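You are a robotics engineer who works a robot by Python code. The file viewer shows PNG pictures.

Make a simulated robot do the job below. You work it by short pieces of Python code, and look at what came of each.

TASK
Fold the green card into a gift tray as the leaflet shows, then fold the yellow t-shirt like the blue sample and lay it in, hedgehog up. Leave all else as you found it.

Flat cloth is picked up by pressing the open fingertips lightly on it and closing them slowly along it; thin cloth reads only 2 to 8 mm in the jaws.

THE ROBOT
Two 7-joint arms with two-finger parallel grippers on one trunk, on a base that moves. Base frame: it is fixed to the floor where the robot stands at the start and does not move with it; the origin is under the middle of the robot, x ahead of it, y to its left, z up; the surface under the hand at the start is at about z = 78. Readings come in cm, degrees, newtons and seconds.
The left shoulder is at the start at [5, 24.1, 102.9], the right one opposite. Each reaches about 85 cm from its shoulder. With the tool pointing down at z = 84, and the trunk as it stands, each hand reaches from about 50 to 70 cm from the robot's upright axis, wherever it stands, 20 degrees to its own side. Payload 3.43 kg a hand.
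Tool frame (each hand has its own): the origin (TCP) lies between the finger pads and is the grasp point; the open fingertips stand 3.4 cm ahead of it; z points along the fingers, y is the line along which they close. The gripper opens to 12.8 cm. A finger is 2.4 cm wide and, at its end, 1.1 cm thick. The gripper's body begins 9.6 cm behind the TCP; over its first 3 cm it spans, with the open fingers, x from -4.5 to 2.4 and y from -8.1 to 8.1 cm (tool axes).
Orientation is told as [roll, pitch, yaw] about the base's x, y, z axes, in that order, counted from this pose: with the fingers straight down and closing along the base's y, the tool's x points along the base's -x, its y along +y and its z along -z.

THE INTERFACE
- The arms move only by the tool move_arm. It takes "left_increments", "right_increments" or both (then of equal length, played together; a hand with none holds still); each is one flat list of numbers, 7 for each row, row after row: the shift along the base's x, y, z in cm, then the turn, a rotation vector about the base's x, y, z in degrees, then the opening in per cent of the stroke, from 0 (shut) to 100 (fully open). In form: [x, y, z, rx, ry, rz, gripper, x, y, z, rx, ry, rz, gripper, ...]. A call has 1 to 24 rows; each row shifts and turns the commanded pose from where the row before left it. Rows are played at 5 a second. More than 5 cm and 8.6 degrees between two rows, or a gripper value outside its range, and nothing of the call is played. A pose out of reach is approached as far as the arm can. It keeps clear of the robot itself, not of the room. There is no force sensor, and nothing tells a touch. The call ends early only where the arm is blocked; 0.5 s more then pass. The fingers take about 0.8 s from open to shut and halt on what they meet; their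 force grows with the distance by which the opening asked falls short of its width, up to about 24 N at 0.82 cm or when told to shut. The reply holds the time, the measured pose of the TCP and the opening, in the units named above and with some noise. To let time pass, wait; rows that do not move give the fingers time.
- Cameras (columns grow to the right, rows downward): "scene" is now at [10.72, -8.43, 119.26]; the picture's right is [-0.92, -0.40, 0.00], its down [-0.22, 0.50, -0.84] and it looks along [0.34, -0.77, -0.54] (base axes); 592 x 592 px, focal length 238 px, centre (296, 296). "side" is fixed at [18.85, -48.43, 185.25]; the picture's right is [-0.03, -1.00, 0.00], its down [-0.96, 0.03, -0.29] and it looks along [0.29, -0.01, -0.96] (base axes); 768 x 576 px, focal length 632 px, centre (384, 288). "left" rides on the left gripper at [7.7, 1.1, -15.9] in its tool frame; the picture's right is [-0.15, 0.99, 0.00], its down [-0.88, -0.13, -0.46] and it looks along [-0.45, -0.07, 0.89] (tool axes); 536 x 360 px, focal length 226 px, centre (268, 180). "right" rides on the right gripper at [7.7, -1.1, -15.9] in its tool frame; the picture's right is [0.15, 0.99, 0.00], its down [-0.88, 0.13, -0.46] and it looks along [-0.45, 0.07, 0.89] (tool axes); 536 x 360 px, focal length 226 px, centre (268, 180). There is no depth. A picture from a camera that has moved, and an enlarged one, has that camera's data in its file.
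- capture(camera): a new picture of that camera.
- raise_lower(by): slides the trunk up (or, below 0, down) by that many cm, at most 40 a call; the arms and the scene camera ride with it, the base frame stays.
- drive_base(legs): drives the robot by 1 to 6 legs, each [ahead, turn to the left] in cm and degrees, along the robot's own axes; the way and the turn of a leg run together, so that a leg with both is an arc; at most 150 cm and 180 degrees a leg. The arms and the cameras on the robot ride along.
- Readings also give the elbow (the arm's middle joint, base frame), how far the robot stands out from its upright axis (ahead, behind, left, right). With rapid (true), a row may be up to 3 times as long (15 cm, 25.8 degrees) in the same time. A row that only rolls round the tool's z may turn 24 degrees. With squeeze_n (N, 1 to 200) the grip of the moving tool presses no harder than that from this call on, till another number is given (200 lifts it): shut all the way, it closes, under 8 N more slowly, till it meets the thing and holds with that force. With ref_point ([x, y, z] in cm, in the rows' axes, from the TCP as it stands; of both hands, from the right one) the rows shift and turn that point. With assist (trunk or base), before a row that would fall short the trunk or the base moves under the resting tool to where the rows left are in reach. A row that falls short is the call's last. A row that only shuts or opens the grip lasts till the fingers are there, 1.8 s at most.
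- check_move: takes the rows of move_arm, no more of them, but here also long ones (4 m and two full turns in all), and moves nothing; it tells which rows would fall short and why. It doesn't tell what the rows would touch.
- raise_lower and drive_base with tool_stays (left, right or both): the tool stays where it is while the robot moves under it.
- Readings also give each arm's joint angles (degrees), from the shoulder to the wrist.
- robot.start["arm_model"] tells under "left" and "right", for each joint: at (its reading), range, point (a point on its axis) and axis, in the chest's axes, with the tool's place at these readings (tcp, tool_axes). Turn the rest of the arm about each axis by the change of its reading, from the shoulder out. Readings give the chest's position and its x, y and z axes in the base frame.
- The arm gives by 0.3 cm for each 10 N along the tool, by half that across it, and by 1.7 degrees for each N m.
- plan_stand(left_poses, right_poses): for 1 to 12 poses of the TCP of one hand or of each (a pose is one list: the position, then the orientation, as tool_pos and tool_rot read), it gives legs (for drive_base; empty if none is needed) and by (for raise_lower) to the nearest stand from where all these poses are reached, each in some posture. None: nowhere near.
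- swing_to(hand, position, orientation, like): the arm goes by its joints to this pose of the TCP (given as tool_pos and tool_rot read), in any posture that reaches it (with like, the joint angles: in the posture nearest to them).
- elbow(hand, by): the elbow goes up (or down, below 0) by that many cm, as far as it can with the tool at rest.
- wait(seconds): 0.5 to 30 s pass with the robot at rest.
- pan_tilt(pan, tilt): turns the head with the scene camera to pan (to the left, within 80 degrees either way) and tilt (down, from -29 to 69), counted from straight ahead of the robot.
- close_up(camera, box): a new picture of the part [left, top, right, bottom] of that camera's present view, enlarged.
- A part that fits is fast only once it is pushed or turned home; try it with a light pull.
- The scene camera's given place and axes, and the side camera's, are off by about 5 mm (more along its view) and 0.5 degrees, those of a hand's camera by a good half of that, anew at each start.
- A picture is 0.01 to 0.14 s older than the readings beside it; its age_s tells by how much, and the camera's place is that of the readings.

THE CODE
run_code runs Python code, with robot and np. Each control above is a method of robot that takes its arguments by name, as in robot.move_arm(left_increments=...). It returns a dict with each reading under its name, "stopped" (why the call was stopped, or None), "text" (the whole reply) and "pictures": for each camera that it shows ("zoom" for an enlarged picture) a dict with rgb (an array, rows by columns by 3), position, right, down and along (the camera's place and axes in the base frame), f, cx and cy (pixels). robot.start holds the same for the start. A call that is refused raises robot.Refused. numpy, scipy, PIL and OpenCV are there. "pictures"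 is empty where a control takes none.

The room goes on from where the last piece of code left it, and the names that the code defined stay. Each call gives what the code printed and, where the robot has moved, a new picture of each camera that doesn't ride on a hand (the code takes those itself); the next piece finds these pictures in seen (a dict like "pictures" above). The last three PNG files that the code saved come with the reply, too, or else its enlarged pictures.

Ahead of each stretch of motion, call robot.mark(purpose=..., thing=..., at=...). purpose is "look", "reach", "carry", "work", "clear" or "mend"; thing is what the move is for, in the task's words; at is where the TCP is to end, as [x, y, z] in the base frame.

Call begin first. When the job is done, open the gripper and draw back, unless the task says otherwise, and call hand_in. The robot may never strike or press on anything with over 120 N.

Request:
begin()

```text
The code runs in /workdir/runs/start0.
time: 0.0
left_tool_pos: [44.0, -2.16, 91.47]
left_tool_rot: [0.0, 0.0, 0.0]
left_gripper_width: 12.79
left_joint angles: [97.6, 6.5, -77.3, 82.3, -84.1, 104.4, -102.7]
left_elbow: [35.7, 25.7, 107.4]
right_tool_pos: [30.34, -40.77, 93.78]
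right_tool_rot: [0.0, 0.0, 0.1]
right_gripper_width: 12.79
right_joint angles: [16.9, 125.6, -8.8, 120.8, 124.8, -81.8, 20.0]
right_elbow: [1.69, -49.5, 120.5]
trunk travel left (down, up): [-20.0, 20.1]
robot x, y, heading: [-0.03, -0.2, 0.1]
stands out: [48.0, 28.0, 32.0, 57.0]
chest position: [-0.0, -0.0, 102.88]
chest axes: [[1.0, 0.0, 0.0], [0.0, 1.0, 0.0], [0.0, 0.0, 1.0]]
head pan, tilt: [-66.2, 32.9]
at 0 s; pictures: scene, side
```

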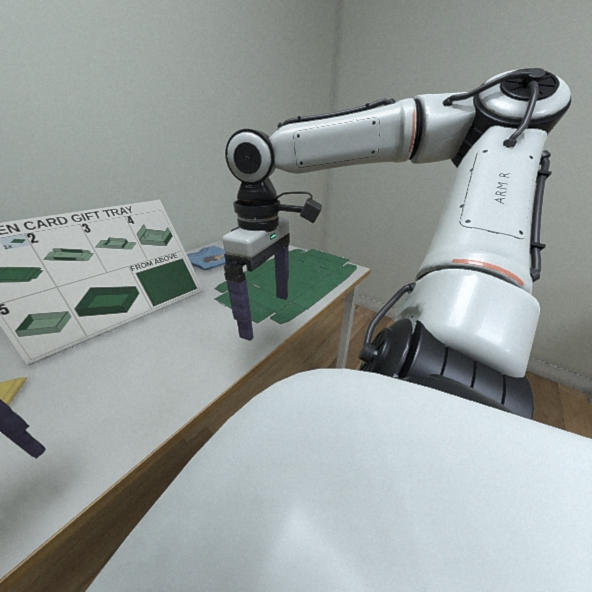

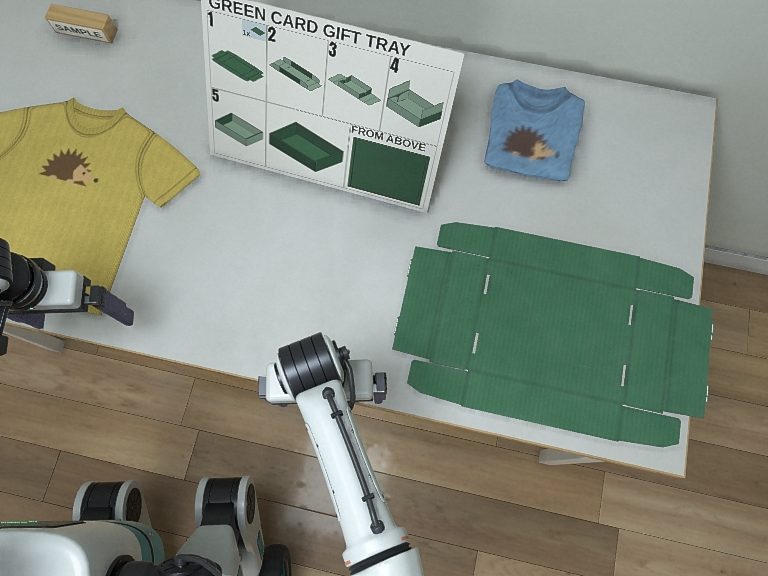

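```python
import numpy as np, json
from PIL import Image
print(robot.start.keys())
print(robot.start['text'] if 'text' in robot.start else '')
print(robot.start['arm_model'])
r=robot.close_up(camera='side',box=[195,0,475,215]); Image.fromarray(r['pictures']['zoom']['rgb']).save('leaf.png')
print(r['text'])
r=robot.close_up(camera='side',box=[380,210,730,470]); Image.fromarray(r['pictures']['zoom']['rgb']).save('card.png')
r=robot.close_up(camera='side',box=[460,60,620,200]); Image.fromarray(r['pictures']['zoom']['rgb']).save('sample.png')
```

```text
dict_keys(['stopped', 'text', 'time', 'left_tool_pos', 'left_tool_rot', 'left_gripper_width', 'left_joint angles', 'left_elbow', 'right_tool_pos', 'right_tool_rot', 'right_gripper_width', 'right_joint angles', 'right_elbow', 'trunk travel left (down, up)', 'robot x, y, heading', 'stands out', 'chest position', 'chest axes', 'head pan, tilt', 'pictures', 'arm_model'])
time: 0.0
left_tool_pos: [44.0, -2.16, 91.47]
left_tool_rot: [0.0, 0.0, 0.0]
left_gripper_width: 12.79
left_joint angles: [97.6, 6.5, -77.3, 82.3, -84.1, 104.4, -102.7]
left_elbow: [35.7, 25.7, 107.4]
right_tool_pos: [30.34, -40.77, 93.78]
right_tool_rot: [0.0, 0.0, 0.1]
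right_gripper_width: 12.79
right_joint angles: [16.9, 125.6, -8.8, 120.8, 124.8, -81.8, 20.0]
right_elbow: [1.69, -49.5, 120.5]
trunk travel left (down, up): [-20.0, 20.1]
robot x, y, heading: [-0.03, -0.2, 0.1]
stands out: [48.0, 28.0, 32.0, 57.0]
chest position: [-0.0, -0.0, 102.88]
chest axes: [[1.0, 0.0, 0.0], [0.0, 1.0, 0.0], [0.0, 0.0, 1.0]]
head pan, tilt: [-66.2, 32.9]
{'left': {'at': [97.62, 6.53, -77.29, 82.26, -84.14, 104.38, -102.68], 'range': [[-66.0, 170.0], [-23.0, 147.0], [-147.0, 147.0], [2.0, 144.0], [-164.0, 164.0], [-115.0, 115.0], [-172.0, 172.0]], 'point': [[5.0, 17.67, 0.0], [5.0, 24.11, 0.0], [14.16, 25.17, 1.22], [35.69, 25.7, 4.55], [39.66, 17.12, 7.13], [44.0, -2.16, 12.2], [44.0, -2.16, 6.7]], 'axis': [[0.0, -1.0, 0.0], [-0.1325, 0.0, 0.9912], [-0.9847, -0.1137, -0.1317], [0.1541, -0.2186, -0.9636], [-0.2126, 0.945, -0.2484], [0.9756, 0.2196, 0.0002], [-0.0002, 0.0, 1.0]], 'slides': [False, False, False, False, False, False, False], 'tcp': [44.0, -2.16, -11.4], 'tool_axes': [[-1.0, -0.0001, -0.0002], [-0.0001, 1.0, 0.0], [0.0002, 0.0, -1.0]]}, 'right': {'at': [16.88, 125.64, -8.79, 120.84, 124.77, -81.84, 20.04], 'range': [[-66.0, 170.0], [-23.0, 147.0], [-147.0, 147.0], [2.0, 144.0], [-164.0, 164.0], [-115.0, 115.0], [-172.0, 172.0]], 'point': [[5.0, -17.68, 0.0], [5.0, -24.12, 0.0], [3.43, -31.67, 5.18], [1.72, -49.49, 17.62], [11.36, -47.71, 17.39], [30.32, -40.77, 14.5], [30.33, -40.77, 9.0]], 'axis': [[0.0, -1.0, 0.0], [-0.9569, 0.0, -0.2904], [-0.1692, -0.8127, 0.5575], [-0.087, 0.5758, 0.813], [0.9296, 0.3402, -0.1415], [0.3437, -0.9391, 0.0004], [0.0005, -0.0002, -1.0]], 'slides': [False, False, False, False, False, False, False], 'tcp': [30.34, -40.77, -9.1], 'tool_axes': [[-1.0, -0.0011, -0.0005], [-0.0011, 1.0, -0.0002], [0.0005, -0.0002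, -1.0]]}}
2.68 times; it has an f, cx and cy of its own
at 0 s; pictures: leaf.png, card.png, sample.png
```

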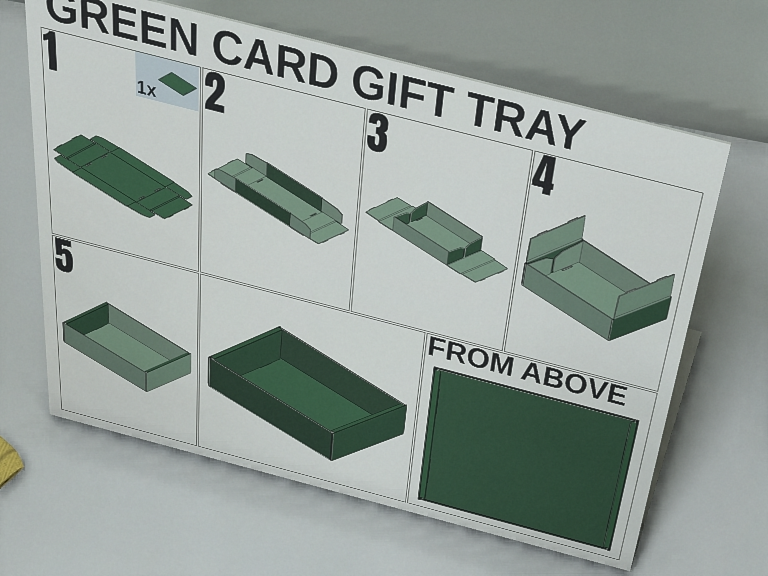

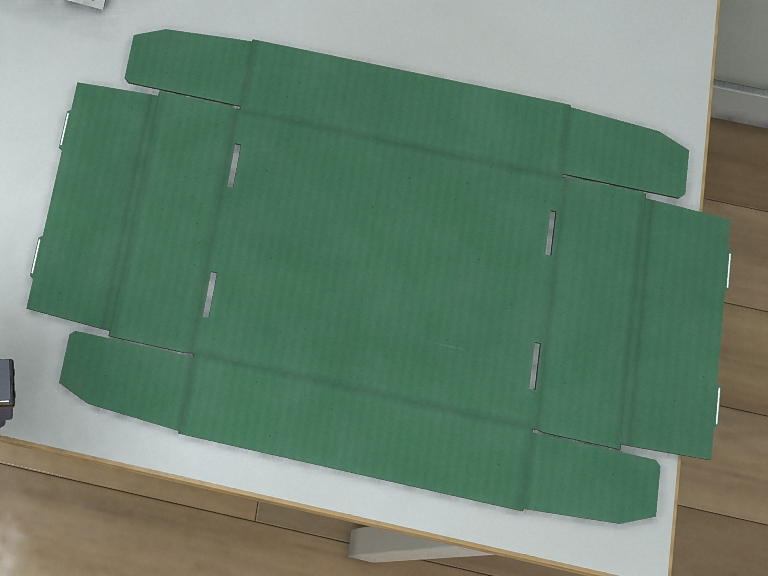

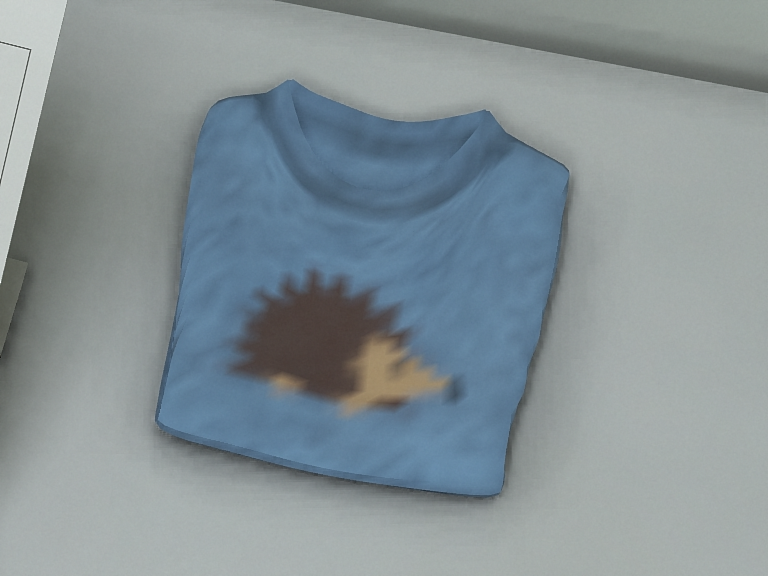

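```python
def cu(cam,box,name):
    r=robot.close_up(camera=cam,box=box); p=r['pictures']['zoom']; Image.fromarray(p['rgb']).save(name); return p
p=cu('side',[260,45,388,141],'p23.png')
p=cu('side',[345,55,465,145],'p4.png')
p=cu('side',[205,95,355,205],'p5.png')
```

```text
at 0 s; pictures: p23.png, p4.png, p5.png
```

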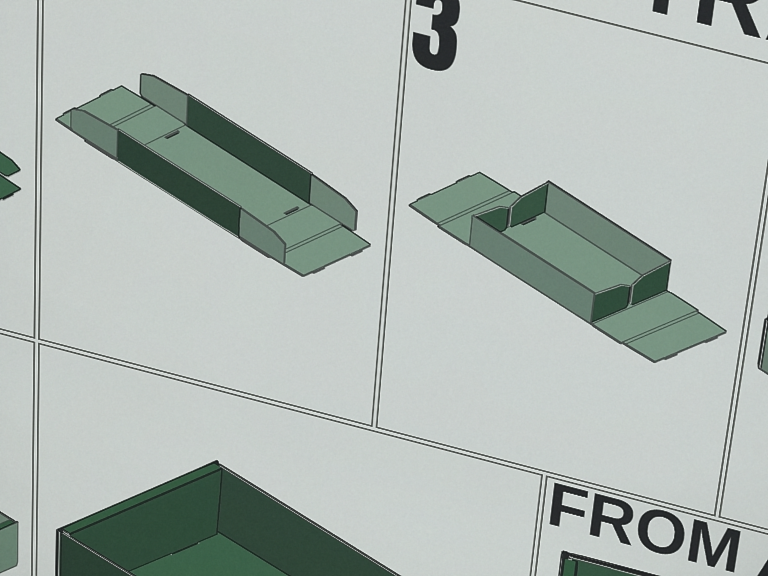

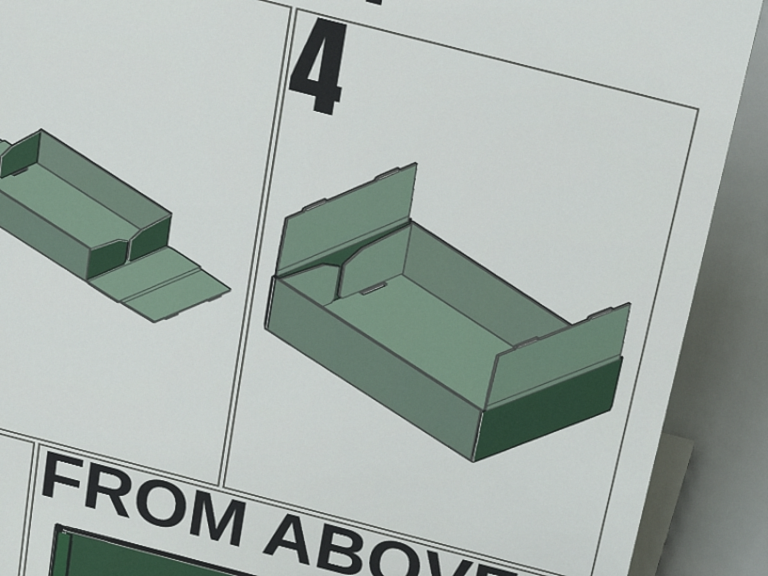

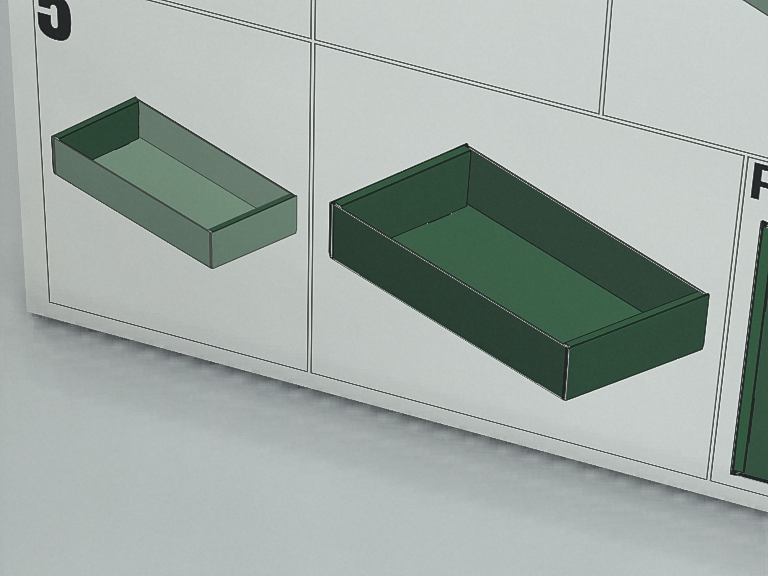

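```python
import cv2
from PIL import ImageDraw
def ray(p,u,v):
    d=np.array(p['along'])+np.array(p['right'])*(u-p['cx'])/p['f']+np.array(p['down'])*(v-p['cy'])/p['f']
    return np.array(p['position'],float),d/np.linalg.norm(d)
def pix2w(p,u,v,z=78.0):
    o,d=ray(p,u,v); t=(z-o[2])/d[2]; return o+t*d
def w2pix(p,X):
    X=np.asarray(X,float)-np.array(p['position'])
    zz=X@np.array(p['along'])
    return np.stack([p['cx']+p['f']*(X@np.array(p['right']))/zz, p['cy']+p['f']*(X@np.array(p['down']))/zz],-1)
def ortho(p,x0,x1,y0,y1,z=78.0,s=10,grid=5,name=None):
    # picture: up = +x, left=+y
    xs=np.arange(x1,x0,-1/s); ys=np.arange(y1,y0,-1/s)
    X,Y=np.meshgrid(xs,ys,indexing='ij')
    P=np.stack([X,Y,np.full_like(X,z)],-1)
    uv=w2pix(p,P).astype(np.float32)
    im=cv2.remap(np.ascontiguousarray(p['rgb']),uv[...,0],uv[...,1],cv2.INTER_CUBIC)
    I=Image.fromarray(im); D=ImageDraw.Draw(I,'RGBA')
    if grid:
        for x in np.arange(np.ceil(x0/grid)*grid,x1,grid):
            D.line([(0,(x1-x)*s),(I.width,(x1-x)*s)],fill=(255,0,0,70)); D.text((2,(x1-x)*s),'%g'%x,fill=(255,0,0,255))
        for y in np.arange(np.ceil(y0/grid)*grid,y1,grid):
            D.line([((y1-y)*s,0),((y1-y)*s,I.height)],fill=(255,0,0,70)); D.text(((y1-y)*s,2),'%g'%y,fill=(255,0,0,255))
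    if name: I.save(name)
    return I
S=robot.capture(camera='side')['pictures']['side']
print({k:v for k,v in S.items() if k!='rgb'})
ortho(S,10,115,-120,35,s=7,grid=10,name='o.png')
pc=cu('side',[380,210,730,470],'card.png')
print({k:v for k,v in pc.items() if k!='rgb'})
ortho(pc,18,68,-110,-48,s=18,grid=5,name='o2.png')
```

```text
{'position': array([ 18.85, -48.43, 185.25]), 'right': array([-0.0325, -0.9995,  0.    ]), 'down': array([-0.9572,  0.0311, -0.2879]), 'along': array([ 0.2877, -0.0093, -0.9577]), 'f': 632.3, 'cx': 384.0, 'cy': 288.0, 'age_s': 0.097}
{'position': array([ 18.85, -48.43, 185.25]), 'right': array([-0.0325, -0.9995,  0.    ]), 'down': array([-0.9572,  0.0311, -0.2879]), 'along': array([ 0.2877, -0.0093, -0.9577]), 'f': 1387.4, 'cx': 8.8, 'cy': 173.9, 'age_s': 0.097}
at 0 s; pictures: o.png, card.png, o2.png
```

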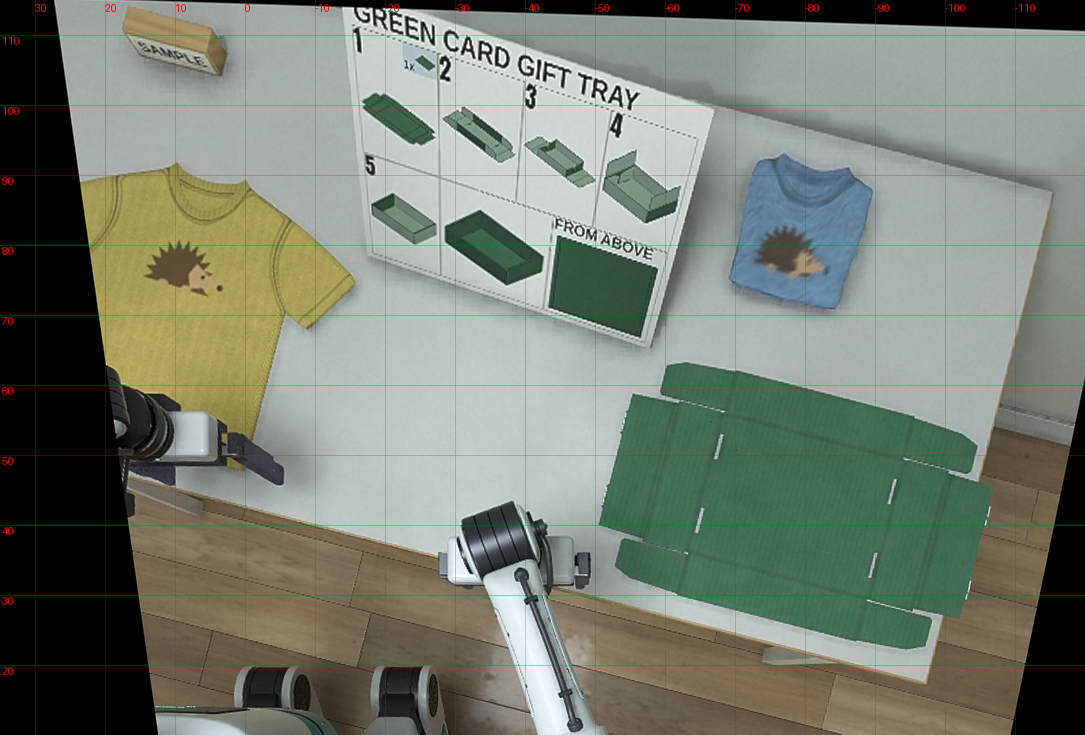

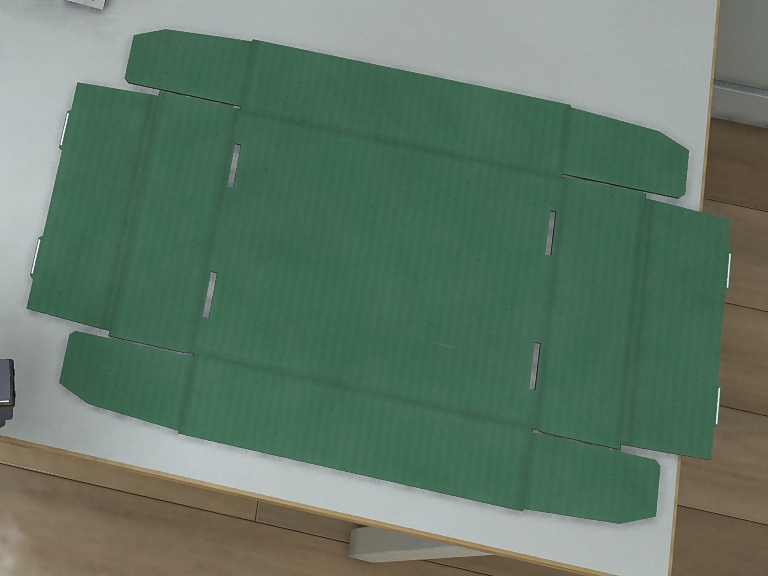

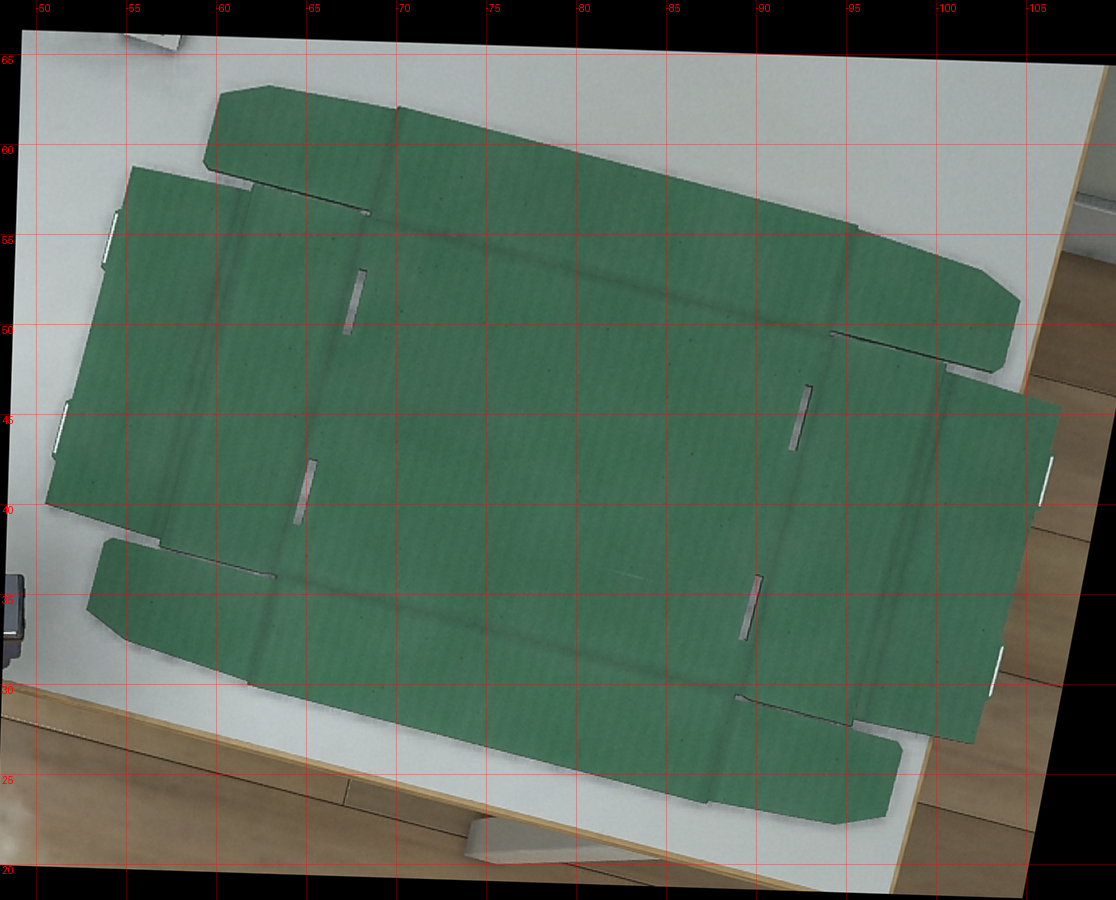

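```python
sc0=robot.capture(camera='scene')['pictures']['scene']
p=cu('scene',[170,220,380,340],'sc_card.png'); sc_card=p
robot.mark(purpose='look',thing='yellow t-shirt',at=[44.0,-2.2,91.5])
r=robot.pan_tilt(pan=5,tilt=35)
print(r['text'])
```

```text
time: 1.8
left_tool_pos: [44.0, -2.16, 91.47]
left_tool_rot: [0.0, 0.0, 0.0]
left_gripper_width: 12.79
left_joint angles: [97.6, 6.5, -77.3, 82.3, -84.1, 104.4, -102.7]
left_elbow: [35.7, 25.7, 107.4]
right_tool_pos: [30.34, -40.77, 93.78]
right_tool_rot: [0.0, 0.0, 0.1]
right_gripper_width: 12.79
right_joint angles: [16.9, 125.6, -8.8, 120.8, 124.8, -81.8, 20.0]
right_elbow: [1.69, -49.5, 120.5]
trunk travel left (down, up): [-20.0, 20.1]
robot x, y, heading: [-0.03, -0.2, 0.1]
stands out: [48.0, 28.0, 32.0, 57.0]
chest position: [-0.0, -0.0, 102.88]
chest axes: [[1.0, 0.0, 0.0], [0.0, 1.0, 0.0], [0.0, 0.0, 1.0]]
head pan, tilt: [4.9, 34.9]
at 2 s; pictures: scene, side, sc_card.png
```

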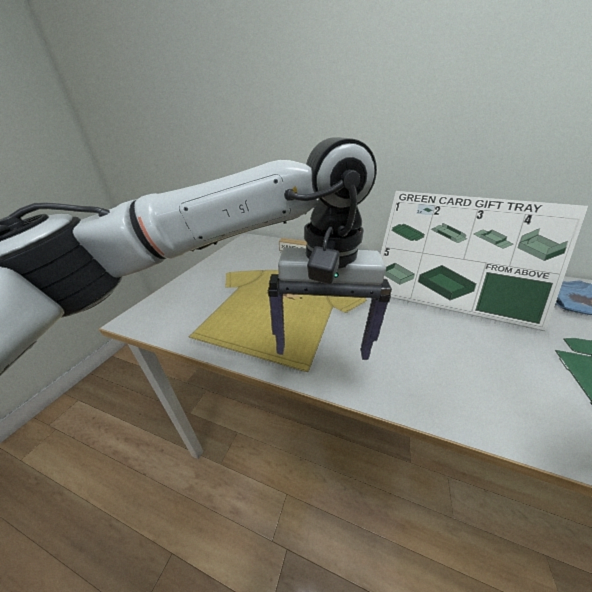

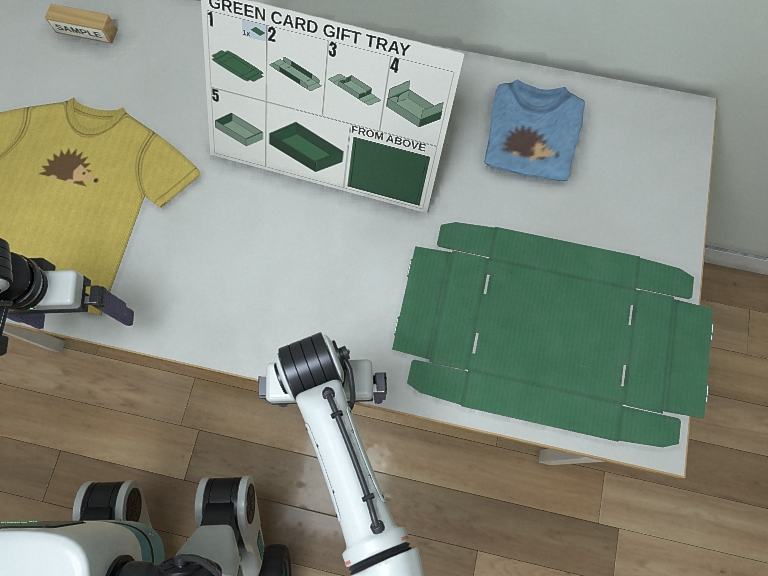

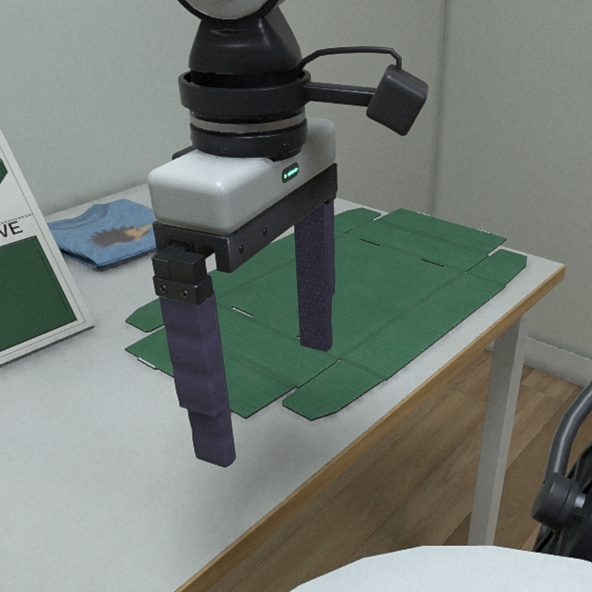

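```python
sc1=seen['scene']
L=robot.capture(camera='left')['pictures']['left']; R=robot.capture(camera='right')['pictures']['right']
Image.fromarray(np.vstack([L['rgb'],R['rgb']])).resize((804,1080),Image.LANCZOS).save('lr.png')
p=cu('scene',[170,210,400,400],'sc_shirt.png'); sc_shirt=p
p=cu('side',[0,70,230,340],'sd_shirt.png'); sd_shirt=p
L0=L;R0=R
for q in (L,R,sc1): print({k:v for k,v in q.items() if k!='rgb'})
```

```text
{'position': array([ 36.33,  -1.04, 107.4 ]), 'right': array([1.456e-01, 9.893e-01, 5.000e-04]), 'down': array([ 0.8805, -0.1299,  0.4558]), 'along': array([ 0.451 , -0.0659, -0.89  ]), 'f': 225.8, 'cx': 268.0, 'cy': 180.0, 'age_s': 0.11}
{'position': array([ 22.54, -41.9 , 109.76]), 'right': array([-1.483e-01,  9.890e-01,  4.000e-04]), 'down': array([0.88  , 0.1317, 0.4563]), 'along': array([ 0.4513,  0.068 , -0.8898]), 'f': 225.8, 'cx': 268.0, 'cy': 180.0, 'age_s': 0.09}
{'position': array([ 16.07,   0.78, 118.94]), 'right': array([ 0.0857, -0.9963,  0.    ]), 'down': array([-0.5703, -0.0491, -0.82  ]), 'along': array([ 0.8169,  0.0703, -0.5724]), 'f': 237.5, 'cx': 296.0, 'cy': 296.0, 'age_s': 0.114}
at 2 s; pictures: lr.png, sc_shirt.png, sd_shirt.png
```

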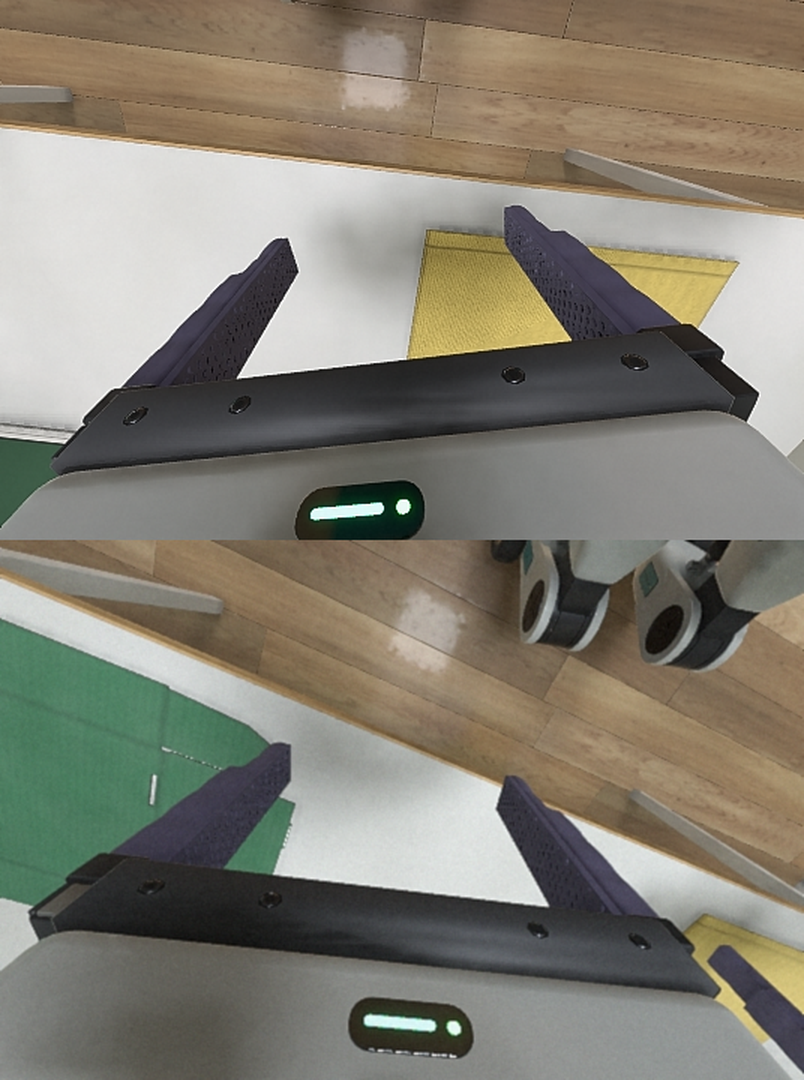

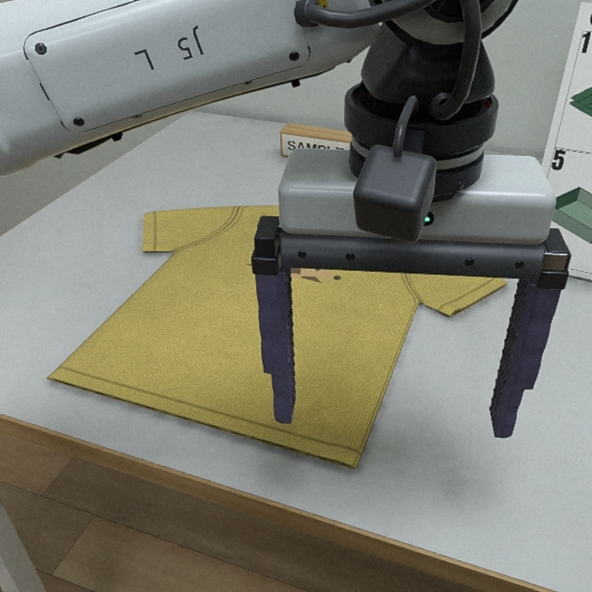

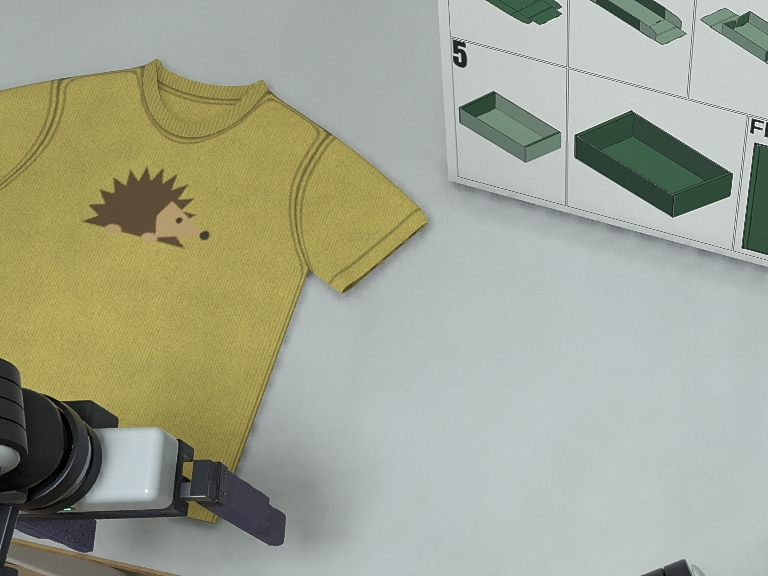

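```python
pa=cu('side',[385,215,545,335],'a.png')
pb=cu('side',[385,310,545,430],'b.png')
pe=cu('scene',[530,320,592,420],'c.png')
```

```text
at 2 s; pictures: a.png, b.png, c.png
```

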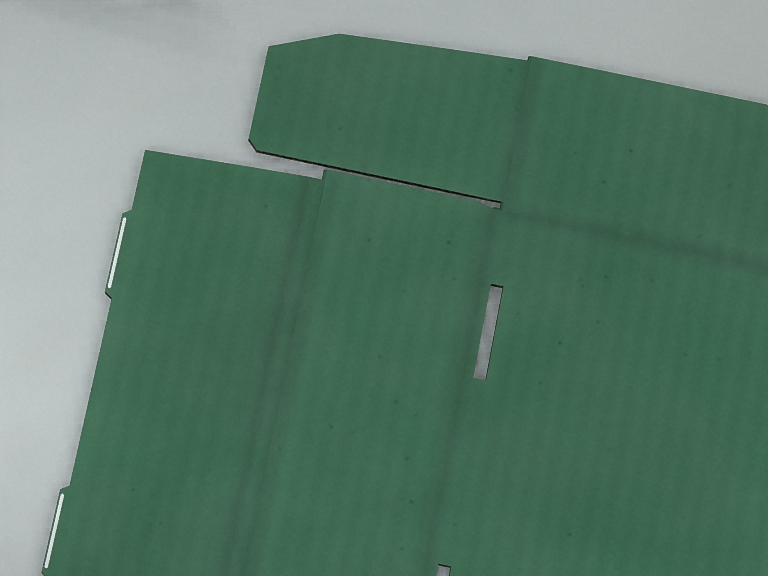

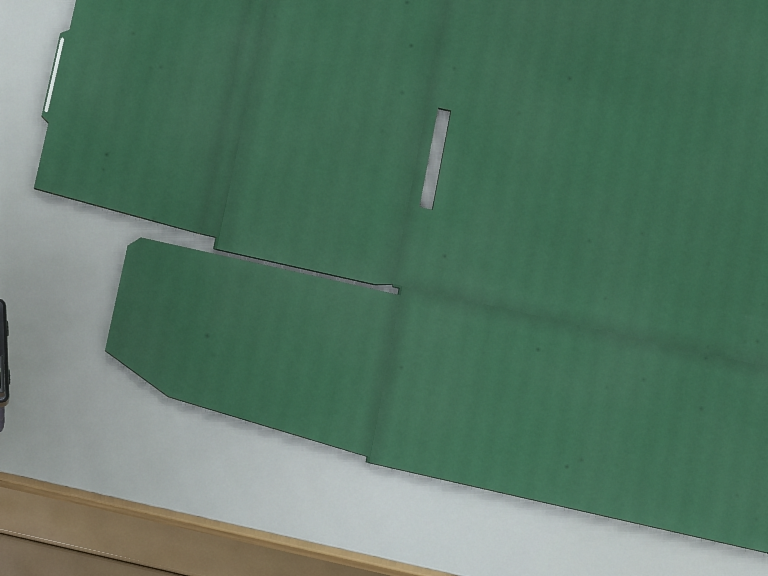

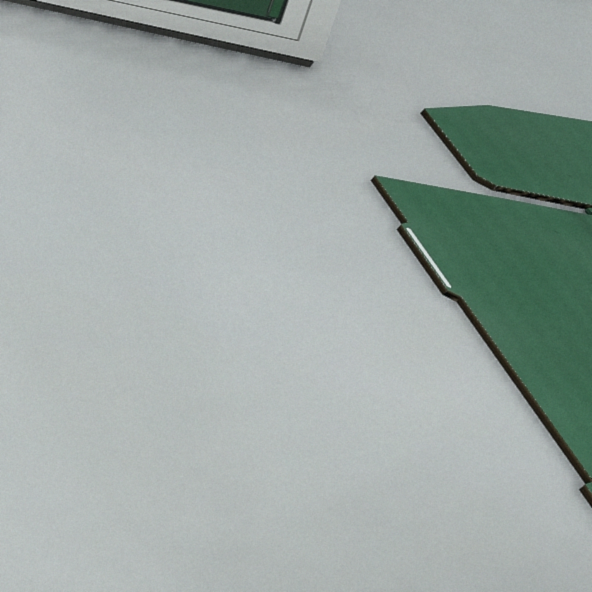

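```python
def tri(*obs):
    A=np.zeros((3,3));b=np.zeros(3);rs=[]
    for p,u,v in obs:
        o,d=ray(p,u,v);M=np.eye(3)-np.outer(d,d);A+=M;b+=M@o;rs.append((o,M))
    X=np.linalg.solve(A,b)
    return X,[float(np.linalg.norm(M@(X-o))) for o,M in rs]
np.set_printoptions(precision=2,suppress=True,linewidth=150)
pts={'slotA_far':(pc,237.5,144),'slotA_near':(pc,206.5,317),'slotB_far':(pc,554,211),'slotB_near':(pc,533,389),
'cornerFL':(pc,240,107),'cornerNL':(pc,193,354),'cornerFR':(pc,563,176),'cornerNR':(pc,533,431),
'wallF_L':(pc,253,40),'wallF_R':(pc,570,104),'wallN_L':(pc,178,433),'wallN_R':(pc,524,511),
'innerL_F':(pc,78,83),'innerL_N':(pc,27,308),'innerR_F':(pc,730,218),'innerR_N':(pc,711,459),
'tabNR':(S,686,477),'tabFR':(S,717,97),'edge1':(S,140,354)}
W={k:pix2w(*v,z=78.1) for k,v in pts.items()}
for k in W: print(k,W[k])
print('inner far', tri((pa,146,151),(pe,375,177)))
print('ear far', tri((pa,269,47),(pe,423,110)))
print('leaflet corner', tri((S,428,211),(pe,313,63)))
print('table corner', tri((S,686,477),(sc_card,567,265)))
print('innerL_N', tri((pb,35,188),(sc_card,246,416)))
print('innerL_F', tri((pa,146,151),(sc_card,125,349)))
print('ear near', tri((pb,106,351),(sc_card,312,419)))
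print('hem', tri((sd_shirt,216,522),(sc_shirt,355,466),(L0,427/1.5,230/1.5)))
print('hem2', tri((sc_shirt,48,379),(L0,738/1.5,262/1.5)))
print('sleeve', tri((sd_shirt,343,292),(sc_shirt,450,315)))
```

```text
slotA_far [ 52.97 -68.11  78.1 ]
slotA_near [ 38.85 -64.55  78.1 ]
slotB_far [ 46.52 -92.96  78.1 ]
slotB_near [ 32.43 -89.28  78.1 ]
cornerFL [ 56.14 -68.57  78.1 ]
cornerNL [ 35.99 -63.29  78.1 ]
cornerFR [ 49.41 -94.11  78.1 ]
cornerNR [ 29.24 -88.83  78.1 ]
wallF_L [ 61.99 -70.12  78.1 ]
wallF_R [ 55.52 -95.59  78.1 ]
wallN_L [ 29.97 -61.71  78.1 ]
wallN_R [ 23.34 -87.31  78.1 ]
innerL_F [ 58.66 -55.41  78.1 ]
innerL_N [ 40.02 -50.54  78.1 ]
innerR_F [  45.49 -106.93   78.1 ]
innerR_N [  26.71 -102.04   78.1 ]
tabNR [ 17.42 -97.44  78.1 ]
tabFR [  87.73 -115.51   78.1 ]
edge1 [40.58 -7.25 78.1 ]
inner far (array([ 58.85, -55.46,  77.47]), [0.06888377938283494, 0.06888377938284983])
ear far (array([ 62.93, -60.36,  77.46]), [0.07478089410025605, 0.07478089410027357])
leaflet corner (array([ 65.72, -58.16,  77.36]), [0.14243586751863396, 0.1424358675186458])
table corner (array([ 17.51, -97.82,  77.23]), [0.10686732108048634, 0.10686732108049693])
innerL_N (array([ 40.33, -50.38,  78.04]), [0.33905338690766673, 0.33905338690767695])
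innerL_F (array([ 59.05, -55.23,  77.86]), [0.3208430264590409, 0.32084302645901935])
ear near (array([ 34.43, -52.72,  77.87]), [0.31036428058341625, 0.31036428058340426])
hem (array([47.84,  0.33, 77.55]), [0.0892308393139914, 0.6903438011079117, 0.6852461375714309])
hem2 (array([56.62, 31.34, 75.96]), [0.23618607401003597, 0.23618607401002453])
sleeve (array([68.45, -8.46, 77.33]), [0.19071717935208826, 0.1907171793520819])
at 2 s; pictures: none, as the robot has not moved
```

```python
from scipy.spatial.transform import Rotation as Rot, Slerp
R0m=np.diag([-1.,1.,-1.])
def rpy2R(rpy): return Rot.from_euler('xyz',rpy,degrees=True).as_matrix()@R0m
def R2rpy(R): return Rot.from_matrix(R@R0m).as_euler('xyz',degrees=True)
def Rz(a): return Rot.from_euler('z',a,degrees=True).as_matrix()
def Ry(a): return Rot.from_euler('y',a,degrees=True).as_matrix()
def Rx(a): return Rot.from_euler('x',a,degrees=True).as_matrix()
AM=robot.start['arm_model']
def fk(hand,q,allpts=False):
    m=AM[hand]; R=np.eye(3); t=np.zeros(3); pts=[];axs=[]
    for i in range(7):
        p=np.array(m['point'][i]); a=np.array(m['axis'][i]); a=a/np.linalg.norm(a)
        pts.append(R@p+t); axs.append(R@a)
        Ri=Rot.from_rotvec(a*np.radians(q[i]-m['at'][i])).as_matrix()
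        t=R@(p-Ri@p)+t; R=R@Ri
    T=np.array(m['tool_axes']).T
    P=R@np.array(m['tcp'])+t
    if allpts: return P,R@T,np.array(pts),np.array(axs)
    return P,R@T
for h in ('left','right'):
    P,Rr,pts_,_=fk(h,AM[h]['at'],True); print(P,R2rpy(Rr)); print(np.linalg.norm(pts_[3]-pts_[1]),np.linalg.norm(pts_[5]-pts_[3]))
    P,Rr,pts_,_=fk(h,[0,0,0,0,0,0,0],True); print('zero',P,pts_[[1,3,5]],Rr)
p=cu('scene',[345,320,395,370],'a.png')
p=cu('right',[150,120,240,200],'b.png')
p=cu('side',[0,440,300,576],'c.png')
```

```text
[ 44.    -2.16 -11.4 ] [-0.   -0.01  0.01]
31.06616648381322 30.062571413636594
zero [  4.99  24.11 -84.6 ] [[  5.    24.11   0.  ]
 [  6.99  24.12 -31.  ]
 [  4.99  24.11 -61.  ]] [[-1. -0.  0.]
 [-0.  1. -0.]
 [-0. -0. -1.]]
[ 30.34 -40.77  -9.1 ] [-0.01 -0.03  0.06]
31.06219084353195 30.062148958449395
zero [  5.01 -24.11 -84.59] [[  5.   -24.12   0.  ]
 [  7.   -24.12 -31.  ]
 [  5.   -24.11 -60.99]] [[-1. -0.  0.]
 [-0.  1.  0.]
 [-0.  0. -1.]]
at 2 s; pictures: a.png, b.png, c.png
```

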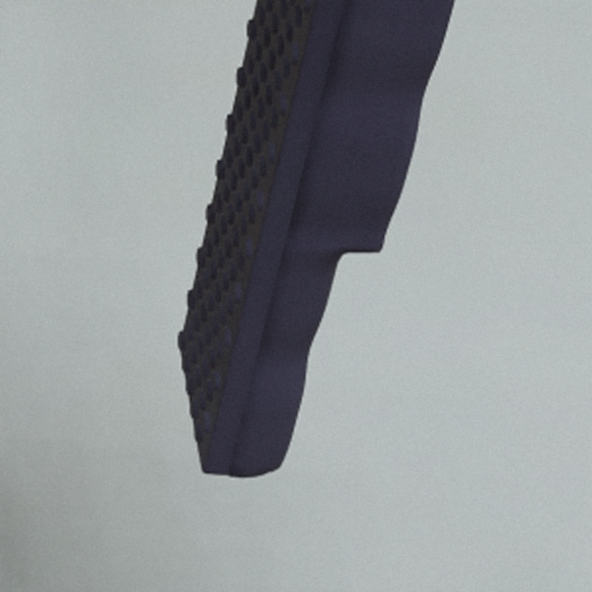

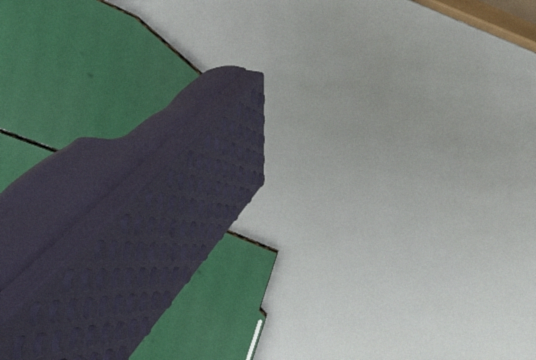

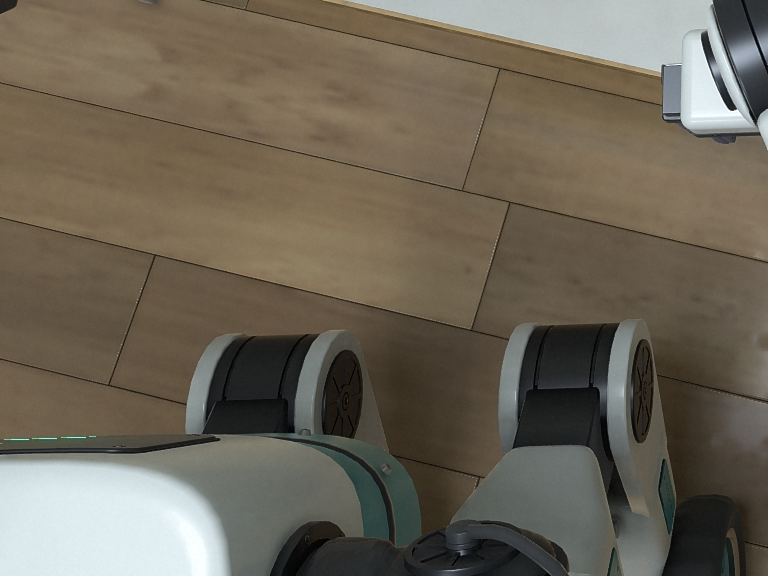

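```python
import time
ST={'last':robot.start}
CMD={}
def sync(r=None,hands=('left','right')):
    r=r or ST['last']
    for h in hands:
        g=CMD[h][2] if h in CMD else 100.
        CMD[h]=(np.array(r[h+'_tool_pos'],float),rpy2R(r[h+'_tool_rot']),g)
sync(robot.start)
def meas(h,r=None):
    r=r or ST['last']; return np.array(r[h+'_tool_pos'],float),rpy2R(r[h+'_tool_rot'])
def rows_of(start,path):
    p,R,g=start; out=[]
    for q,Q,gg in path:
        out+=list(q-p)+list(Rot.from_matrix(Q@R.T).as_rotvec(degrees=True))+[float(np.clip(gg,0,100))]
        p,R=q,Q
    return [float(round(x,4)) for x in out]
def ang(A,B): return np.degrees(np.linalg.norm(Rot.from_matrix(A@B.T).as_rotvec()))
def lerp(A,B,t):
    rv=Rot.from_matrix(B[1]@A[1].T).as_rotvec()
    return (A[0]+(B[0]-A[0])*t, Rot.from_rotvec(rv*t).as_matrix()@A[1], A[2]+(B[2]-A[2])*t)
def seg(A,B,step=4.0,dang=8.0,n=None):
    m=max(1,int(np.ceil(np.linalg.norm(B[0]-A[0])/step-1e-6)),int(np.ceil(ang(A[1],B[1])/dang-1e-6)))
    if n: m=max(m,n)
    return [lerp(A,B,(i+1)/m) for i in range(m)]
def chain(A,wps,step=4.0,dang=8.0):
    out=[]
    for w in wps:
        s=w[3] if len(w)>3 else step
        out+=seg(A,w[:3],s,dang); A=w[:3]
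    return out
def chk(h,wps,start=None):
    r=robot.check_move(**{h+'_increments':rows_of(start or CMD[h],[w[:3] for w in wps])}); return r['text']
# own IK, for choosing stands
from scipy.optimize import least_squares
def ik(hand,P,R,q0,w=0.002):
    lim=np.array(AM[hand]['range']); q0=np.clip(q0,lim[:,0]+1e-3,lim[:,1]-1e-3)
    def f(q):
        p,r=fk(hand,q); return np.r_[p-P,Rot.from_matrix(r@R.T).as_rotvec()*20,w*(q-q0)]
    s=least_squares(f,q0,bounds=(lim[:,0],lim[:,1]),max_nfev=60)
    return s.x,np.linalg.norm(s.fun[:6])
def tipPose(tip,R,g,side=0):
    # tip: place of the fingertip's pad edge (side=+1/-1: finger on tool +y/-y; 0: centre)
    return (np.array(tip,float)-R@np.array([0,side*g/100*6.4,3.4]),R,g)
D=46
Rv=rpy2R([0,0,90])
print(Rv)
nearR=Ry(-22)@Rv; farR=Ry(15)@Rv
print(nearR[:,2],farR[:,2])
w=[(np.array([36,-20,90.]),Rv,100),tipPose([D-16,-10,75.3],nearR,100,+1),tipPose([D-14.5,-10,79.5],nearR,100,+1),tipPose([D-8.5,-10,81],nearR,100,+1),
   (np.array([48,-12.5,92.]),Rv,100),tipPose([D+17,-12.5,75.5],farR,100,-1),tipPose([D+9,-12.5,81],farR,100,-1)]
for x in w: print(x[0])
print(chk('right',w))
Lh=rpy2R([0,0,-90])
w=[(np.array([50,10,92.]),rpy2R([0,0,-45]),100),(np.array([58,17,81.5]),Lh,70),(np.array([46,4,81.5]),Lh,70)]
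print(chk('left',w))
w=[(np.array([50,10,92.]),rpy2R([0,0,45]),100),(np.array([58,17,81.5]),Rv,70),(np.array([46,4,81.5]),Rv,70)]
print(chk('left',w))
```

```text
[[-0. -1.  0.]
 [-1.  0.  0.]
 [ 0.  0. -1.]]
[ 0.37  0.   -0.93] [-0.26  0.   -0.97]
[ 36. -20.  90.]
[ 34.66 -10.    80.85]
[ 36.16 -10.    85.05]
[ 42.16 -10.    86.55]
[ 48.  -12.5  92. ]
[ 57.7  -12.5   80.44]
[ 49.7  -12.5   85.94]
right hand would fall short: row 2, 5, 6, 7 (row 2: joint 1, 2 at its end (1 is at the shoulder); short by 1.3 cm and 2.0 degrees; another posture of the arm reaches the last pose; with assist the robot looks for a place from which the rows are in reach)
left hand would fall short: row 2, 3 (row 2: joint 7 at its end (1 is at the shoulder); short by 13.1 cm and 40.0 degrees; another posture of the arm reaches the last pose; with assist the robot looks for a place from which the rows are in reach)
every row is in reach
at 2 s; pictures: scene, side
```

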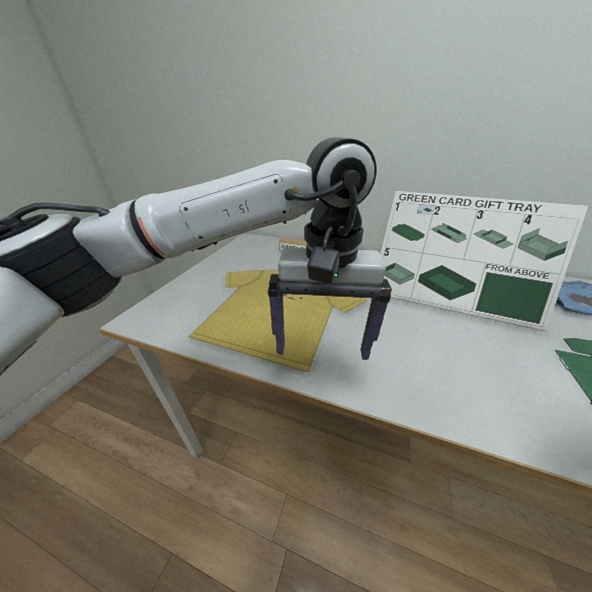

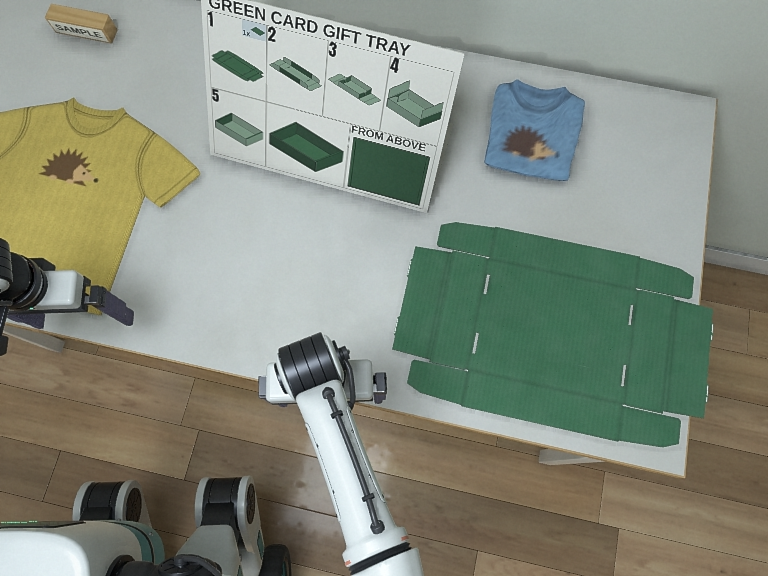

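```python
rng=np.random.default_rng(0)
def margin(hand,q):
    lim=np.array(AM[hand]['range']); return np.minimum(q-lim[:,0],lim[:,1]-q)
def ikm(hand,P,R,q0,wm=0.03):
    lim=np.array(AM[hand]['range']); q0=np.clip(q0,lim[:,0]+1e-3,lim[:,1]-1e-3)
    def f(q):
        p,r=fk(hand,q); m=margin(hand,q)
        return np.r_[(p-P)*3,Rot.from_matrix(r@R.T).as_rotvec()*60,wm*np.maximum(0,25-m),0.001*(q-q0)]
    s=least_squares(f,q0,bounds=(lim[:,0],lim[:,1]),max_nfev=40)
    return s.x,np.linalg.norm(s.fun[:6])/3
def follow(hand,poses,q,chest):
    out=[]
    for w in poses:
        q,e=ikm(hand,w[0]-np.array([0,0,chest]),w[1],q)
        el=fk(hand,q,True)[2][3]+[0,0,chest]
        print('  ',w[0],np.round(q).astype(int),'err %.2f'%e,'min margin %.0f'%margin(hand,q).min(),'elbow',np.round(el))
    return q
D=46
w=[(np.array([36,-20,90.]),Rv,100),tipPose([D-16,-10,75.3],nearR,100,+1),tipPose([D-8.5,-10,81],nearR,100,+1),
   (np.array([48,-12.5,92.]),Rv,100),tipPose([D+17,-12.5,75.5],farR,100,-1),tipPose([D+9,-12.5,81],farR,100,-1)]
t0=time.time()
for ch in (102.9,118):
    print(ch); follow('right',w,np.array(AM['right']['at']),ch)
print(time.time()-t0)
print(AM['right']['axis'])
```

```text
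102.9
   [ 36. -20.  90.] [-45 132  60 122 117 -80 -26] err 0.00 min margin 15 elbow [ 21. -46. 118.]
   [ 34.66 -10.    80.85] [-66 147  68 140  75 -73  19] err 0.97 min margin 0 elbow [ 30. -39. 113.]
   [ 42.16 -10.    86.55] [-65 147  75 124  85 -78   1] err 0.03 min margin 0 elbow [ 30. -39. 114.]
   [ 48.  -12.5  92. ] [-66 147  80  94 110 -89 -30] err 1.55 min margin 0 elbow [ 30. -39. 114.]
   [ 57.7  -12.5   80.44] [-66 147  57  85 121 -65 -49] err 9.38 min margin 0 elbow [ 30. -40. 113.]
   [ 49.7  -12.5   85.94] [-66 147  67  88 121 -81 -41] err 4.87 min margin 0 elbow [ 30. -39. 113.]
118
   [ 36. -20.  90.] [-57 140  41 125  98 -56 -18] err 0.01 min margin 7 elbow [ 26. -43. 130.]
   [ 34.66 -10.    80.85] [-66 147  35 136  45 -43  28] err 6.74 min margin 0 elbow [ 30. -40. 127.]
   [ 42.16 -10.    86.55] [-66 147  46 127  62 -49  12] err 4.04 min margin 0 elbow [ 30. -40. 128.]
   [ 48.  -12.5  92. ] [-66 147  55 103 106 -60 -29] err 3.22 min margin 0 elbow [ 30. -40. 128.]
   [ 57.7  -12.5   80.44] [-66 147  38  95 121 -39 -50] err 14.17 min margin 0 elbow [ 30. -40. 127.]
   [ 49.7  -12.5   85.94] [-66 147  45  98 120 -52 -43] err 8.24 min margin 0 elbow [ 30. -40. 128.]
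0.32101964950561523
[[0.0, -1.0, 0.0], [-0.9569, 0.0, -0.2904], [-0.1692, -0.8127, 0.5575], [-0.087, 0.5758, 0.813], [0.9296, 0.3402, -0.1415], [0.3437, -0.9391, 0.0004], [0.0005, -0.0002, -1.0]]
at 2 s; pictures: none, as the robot has not moved
```

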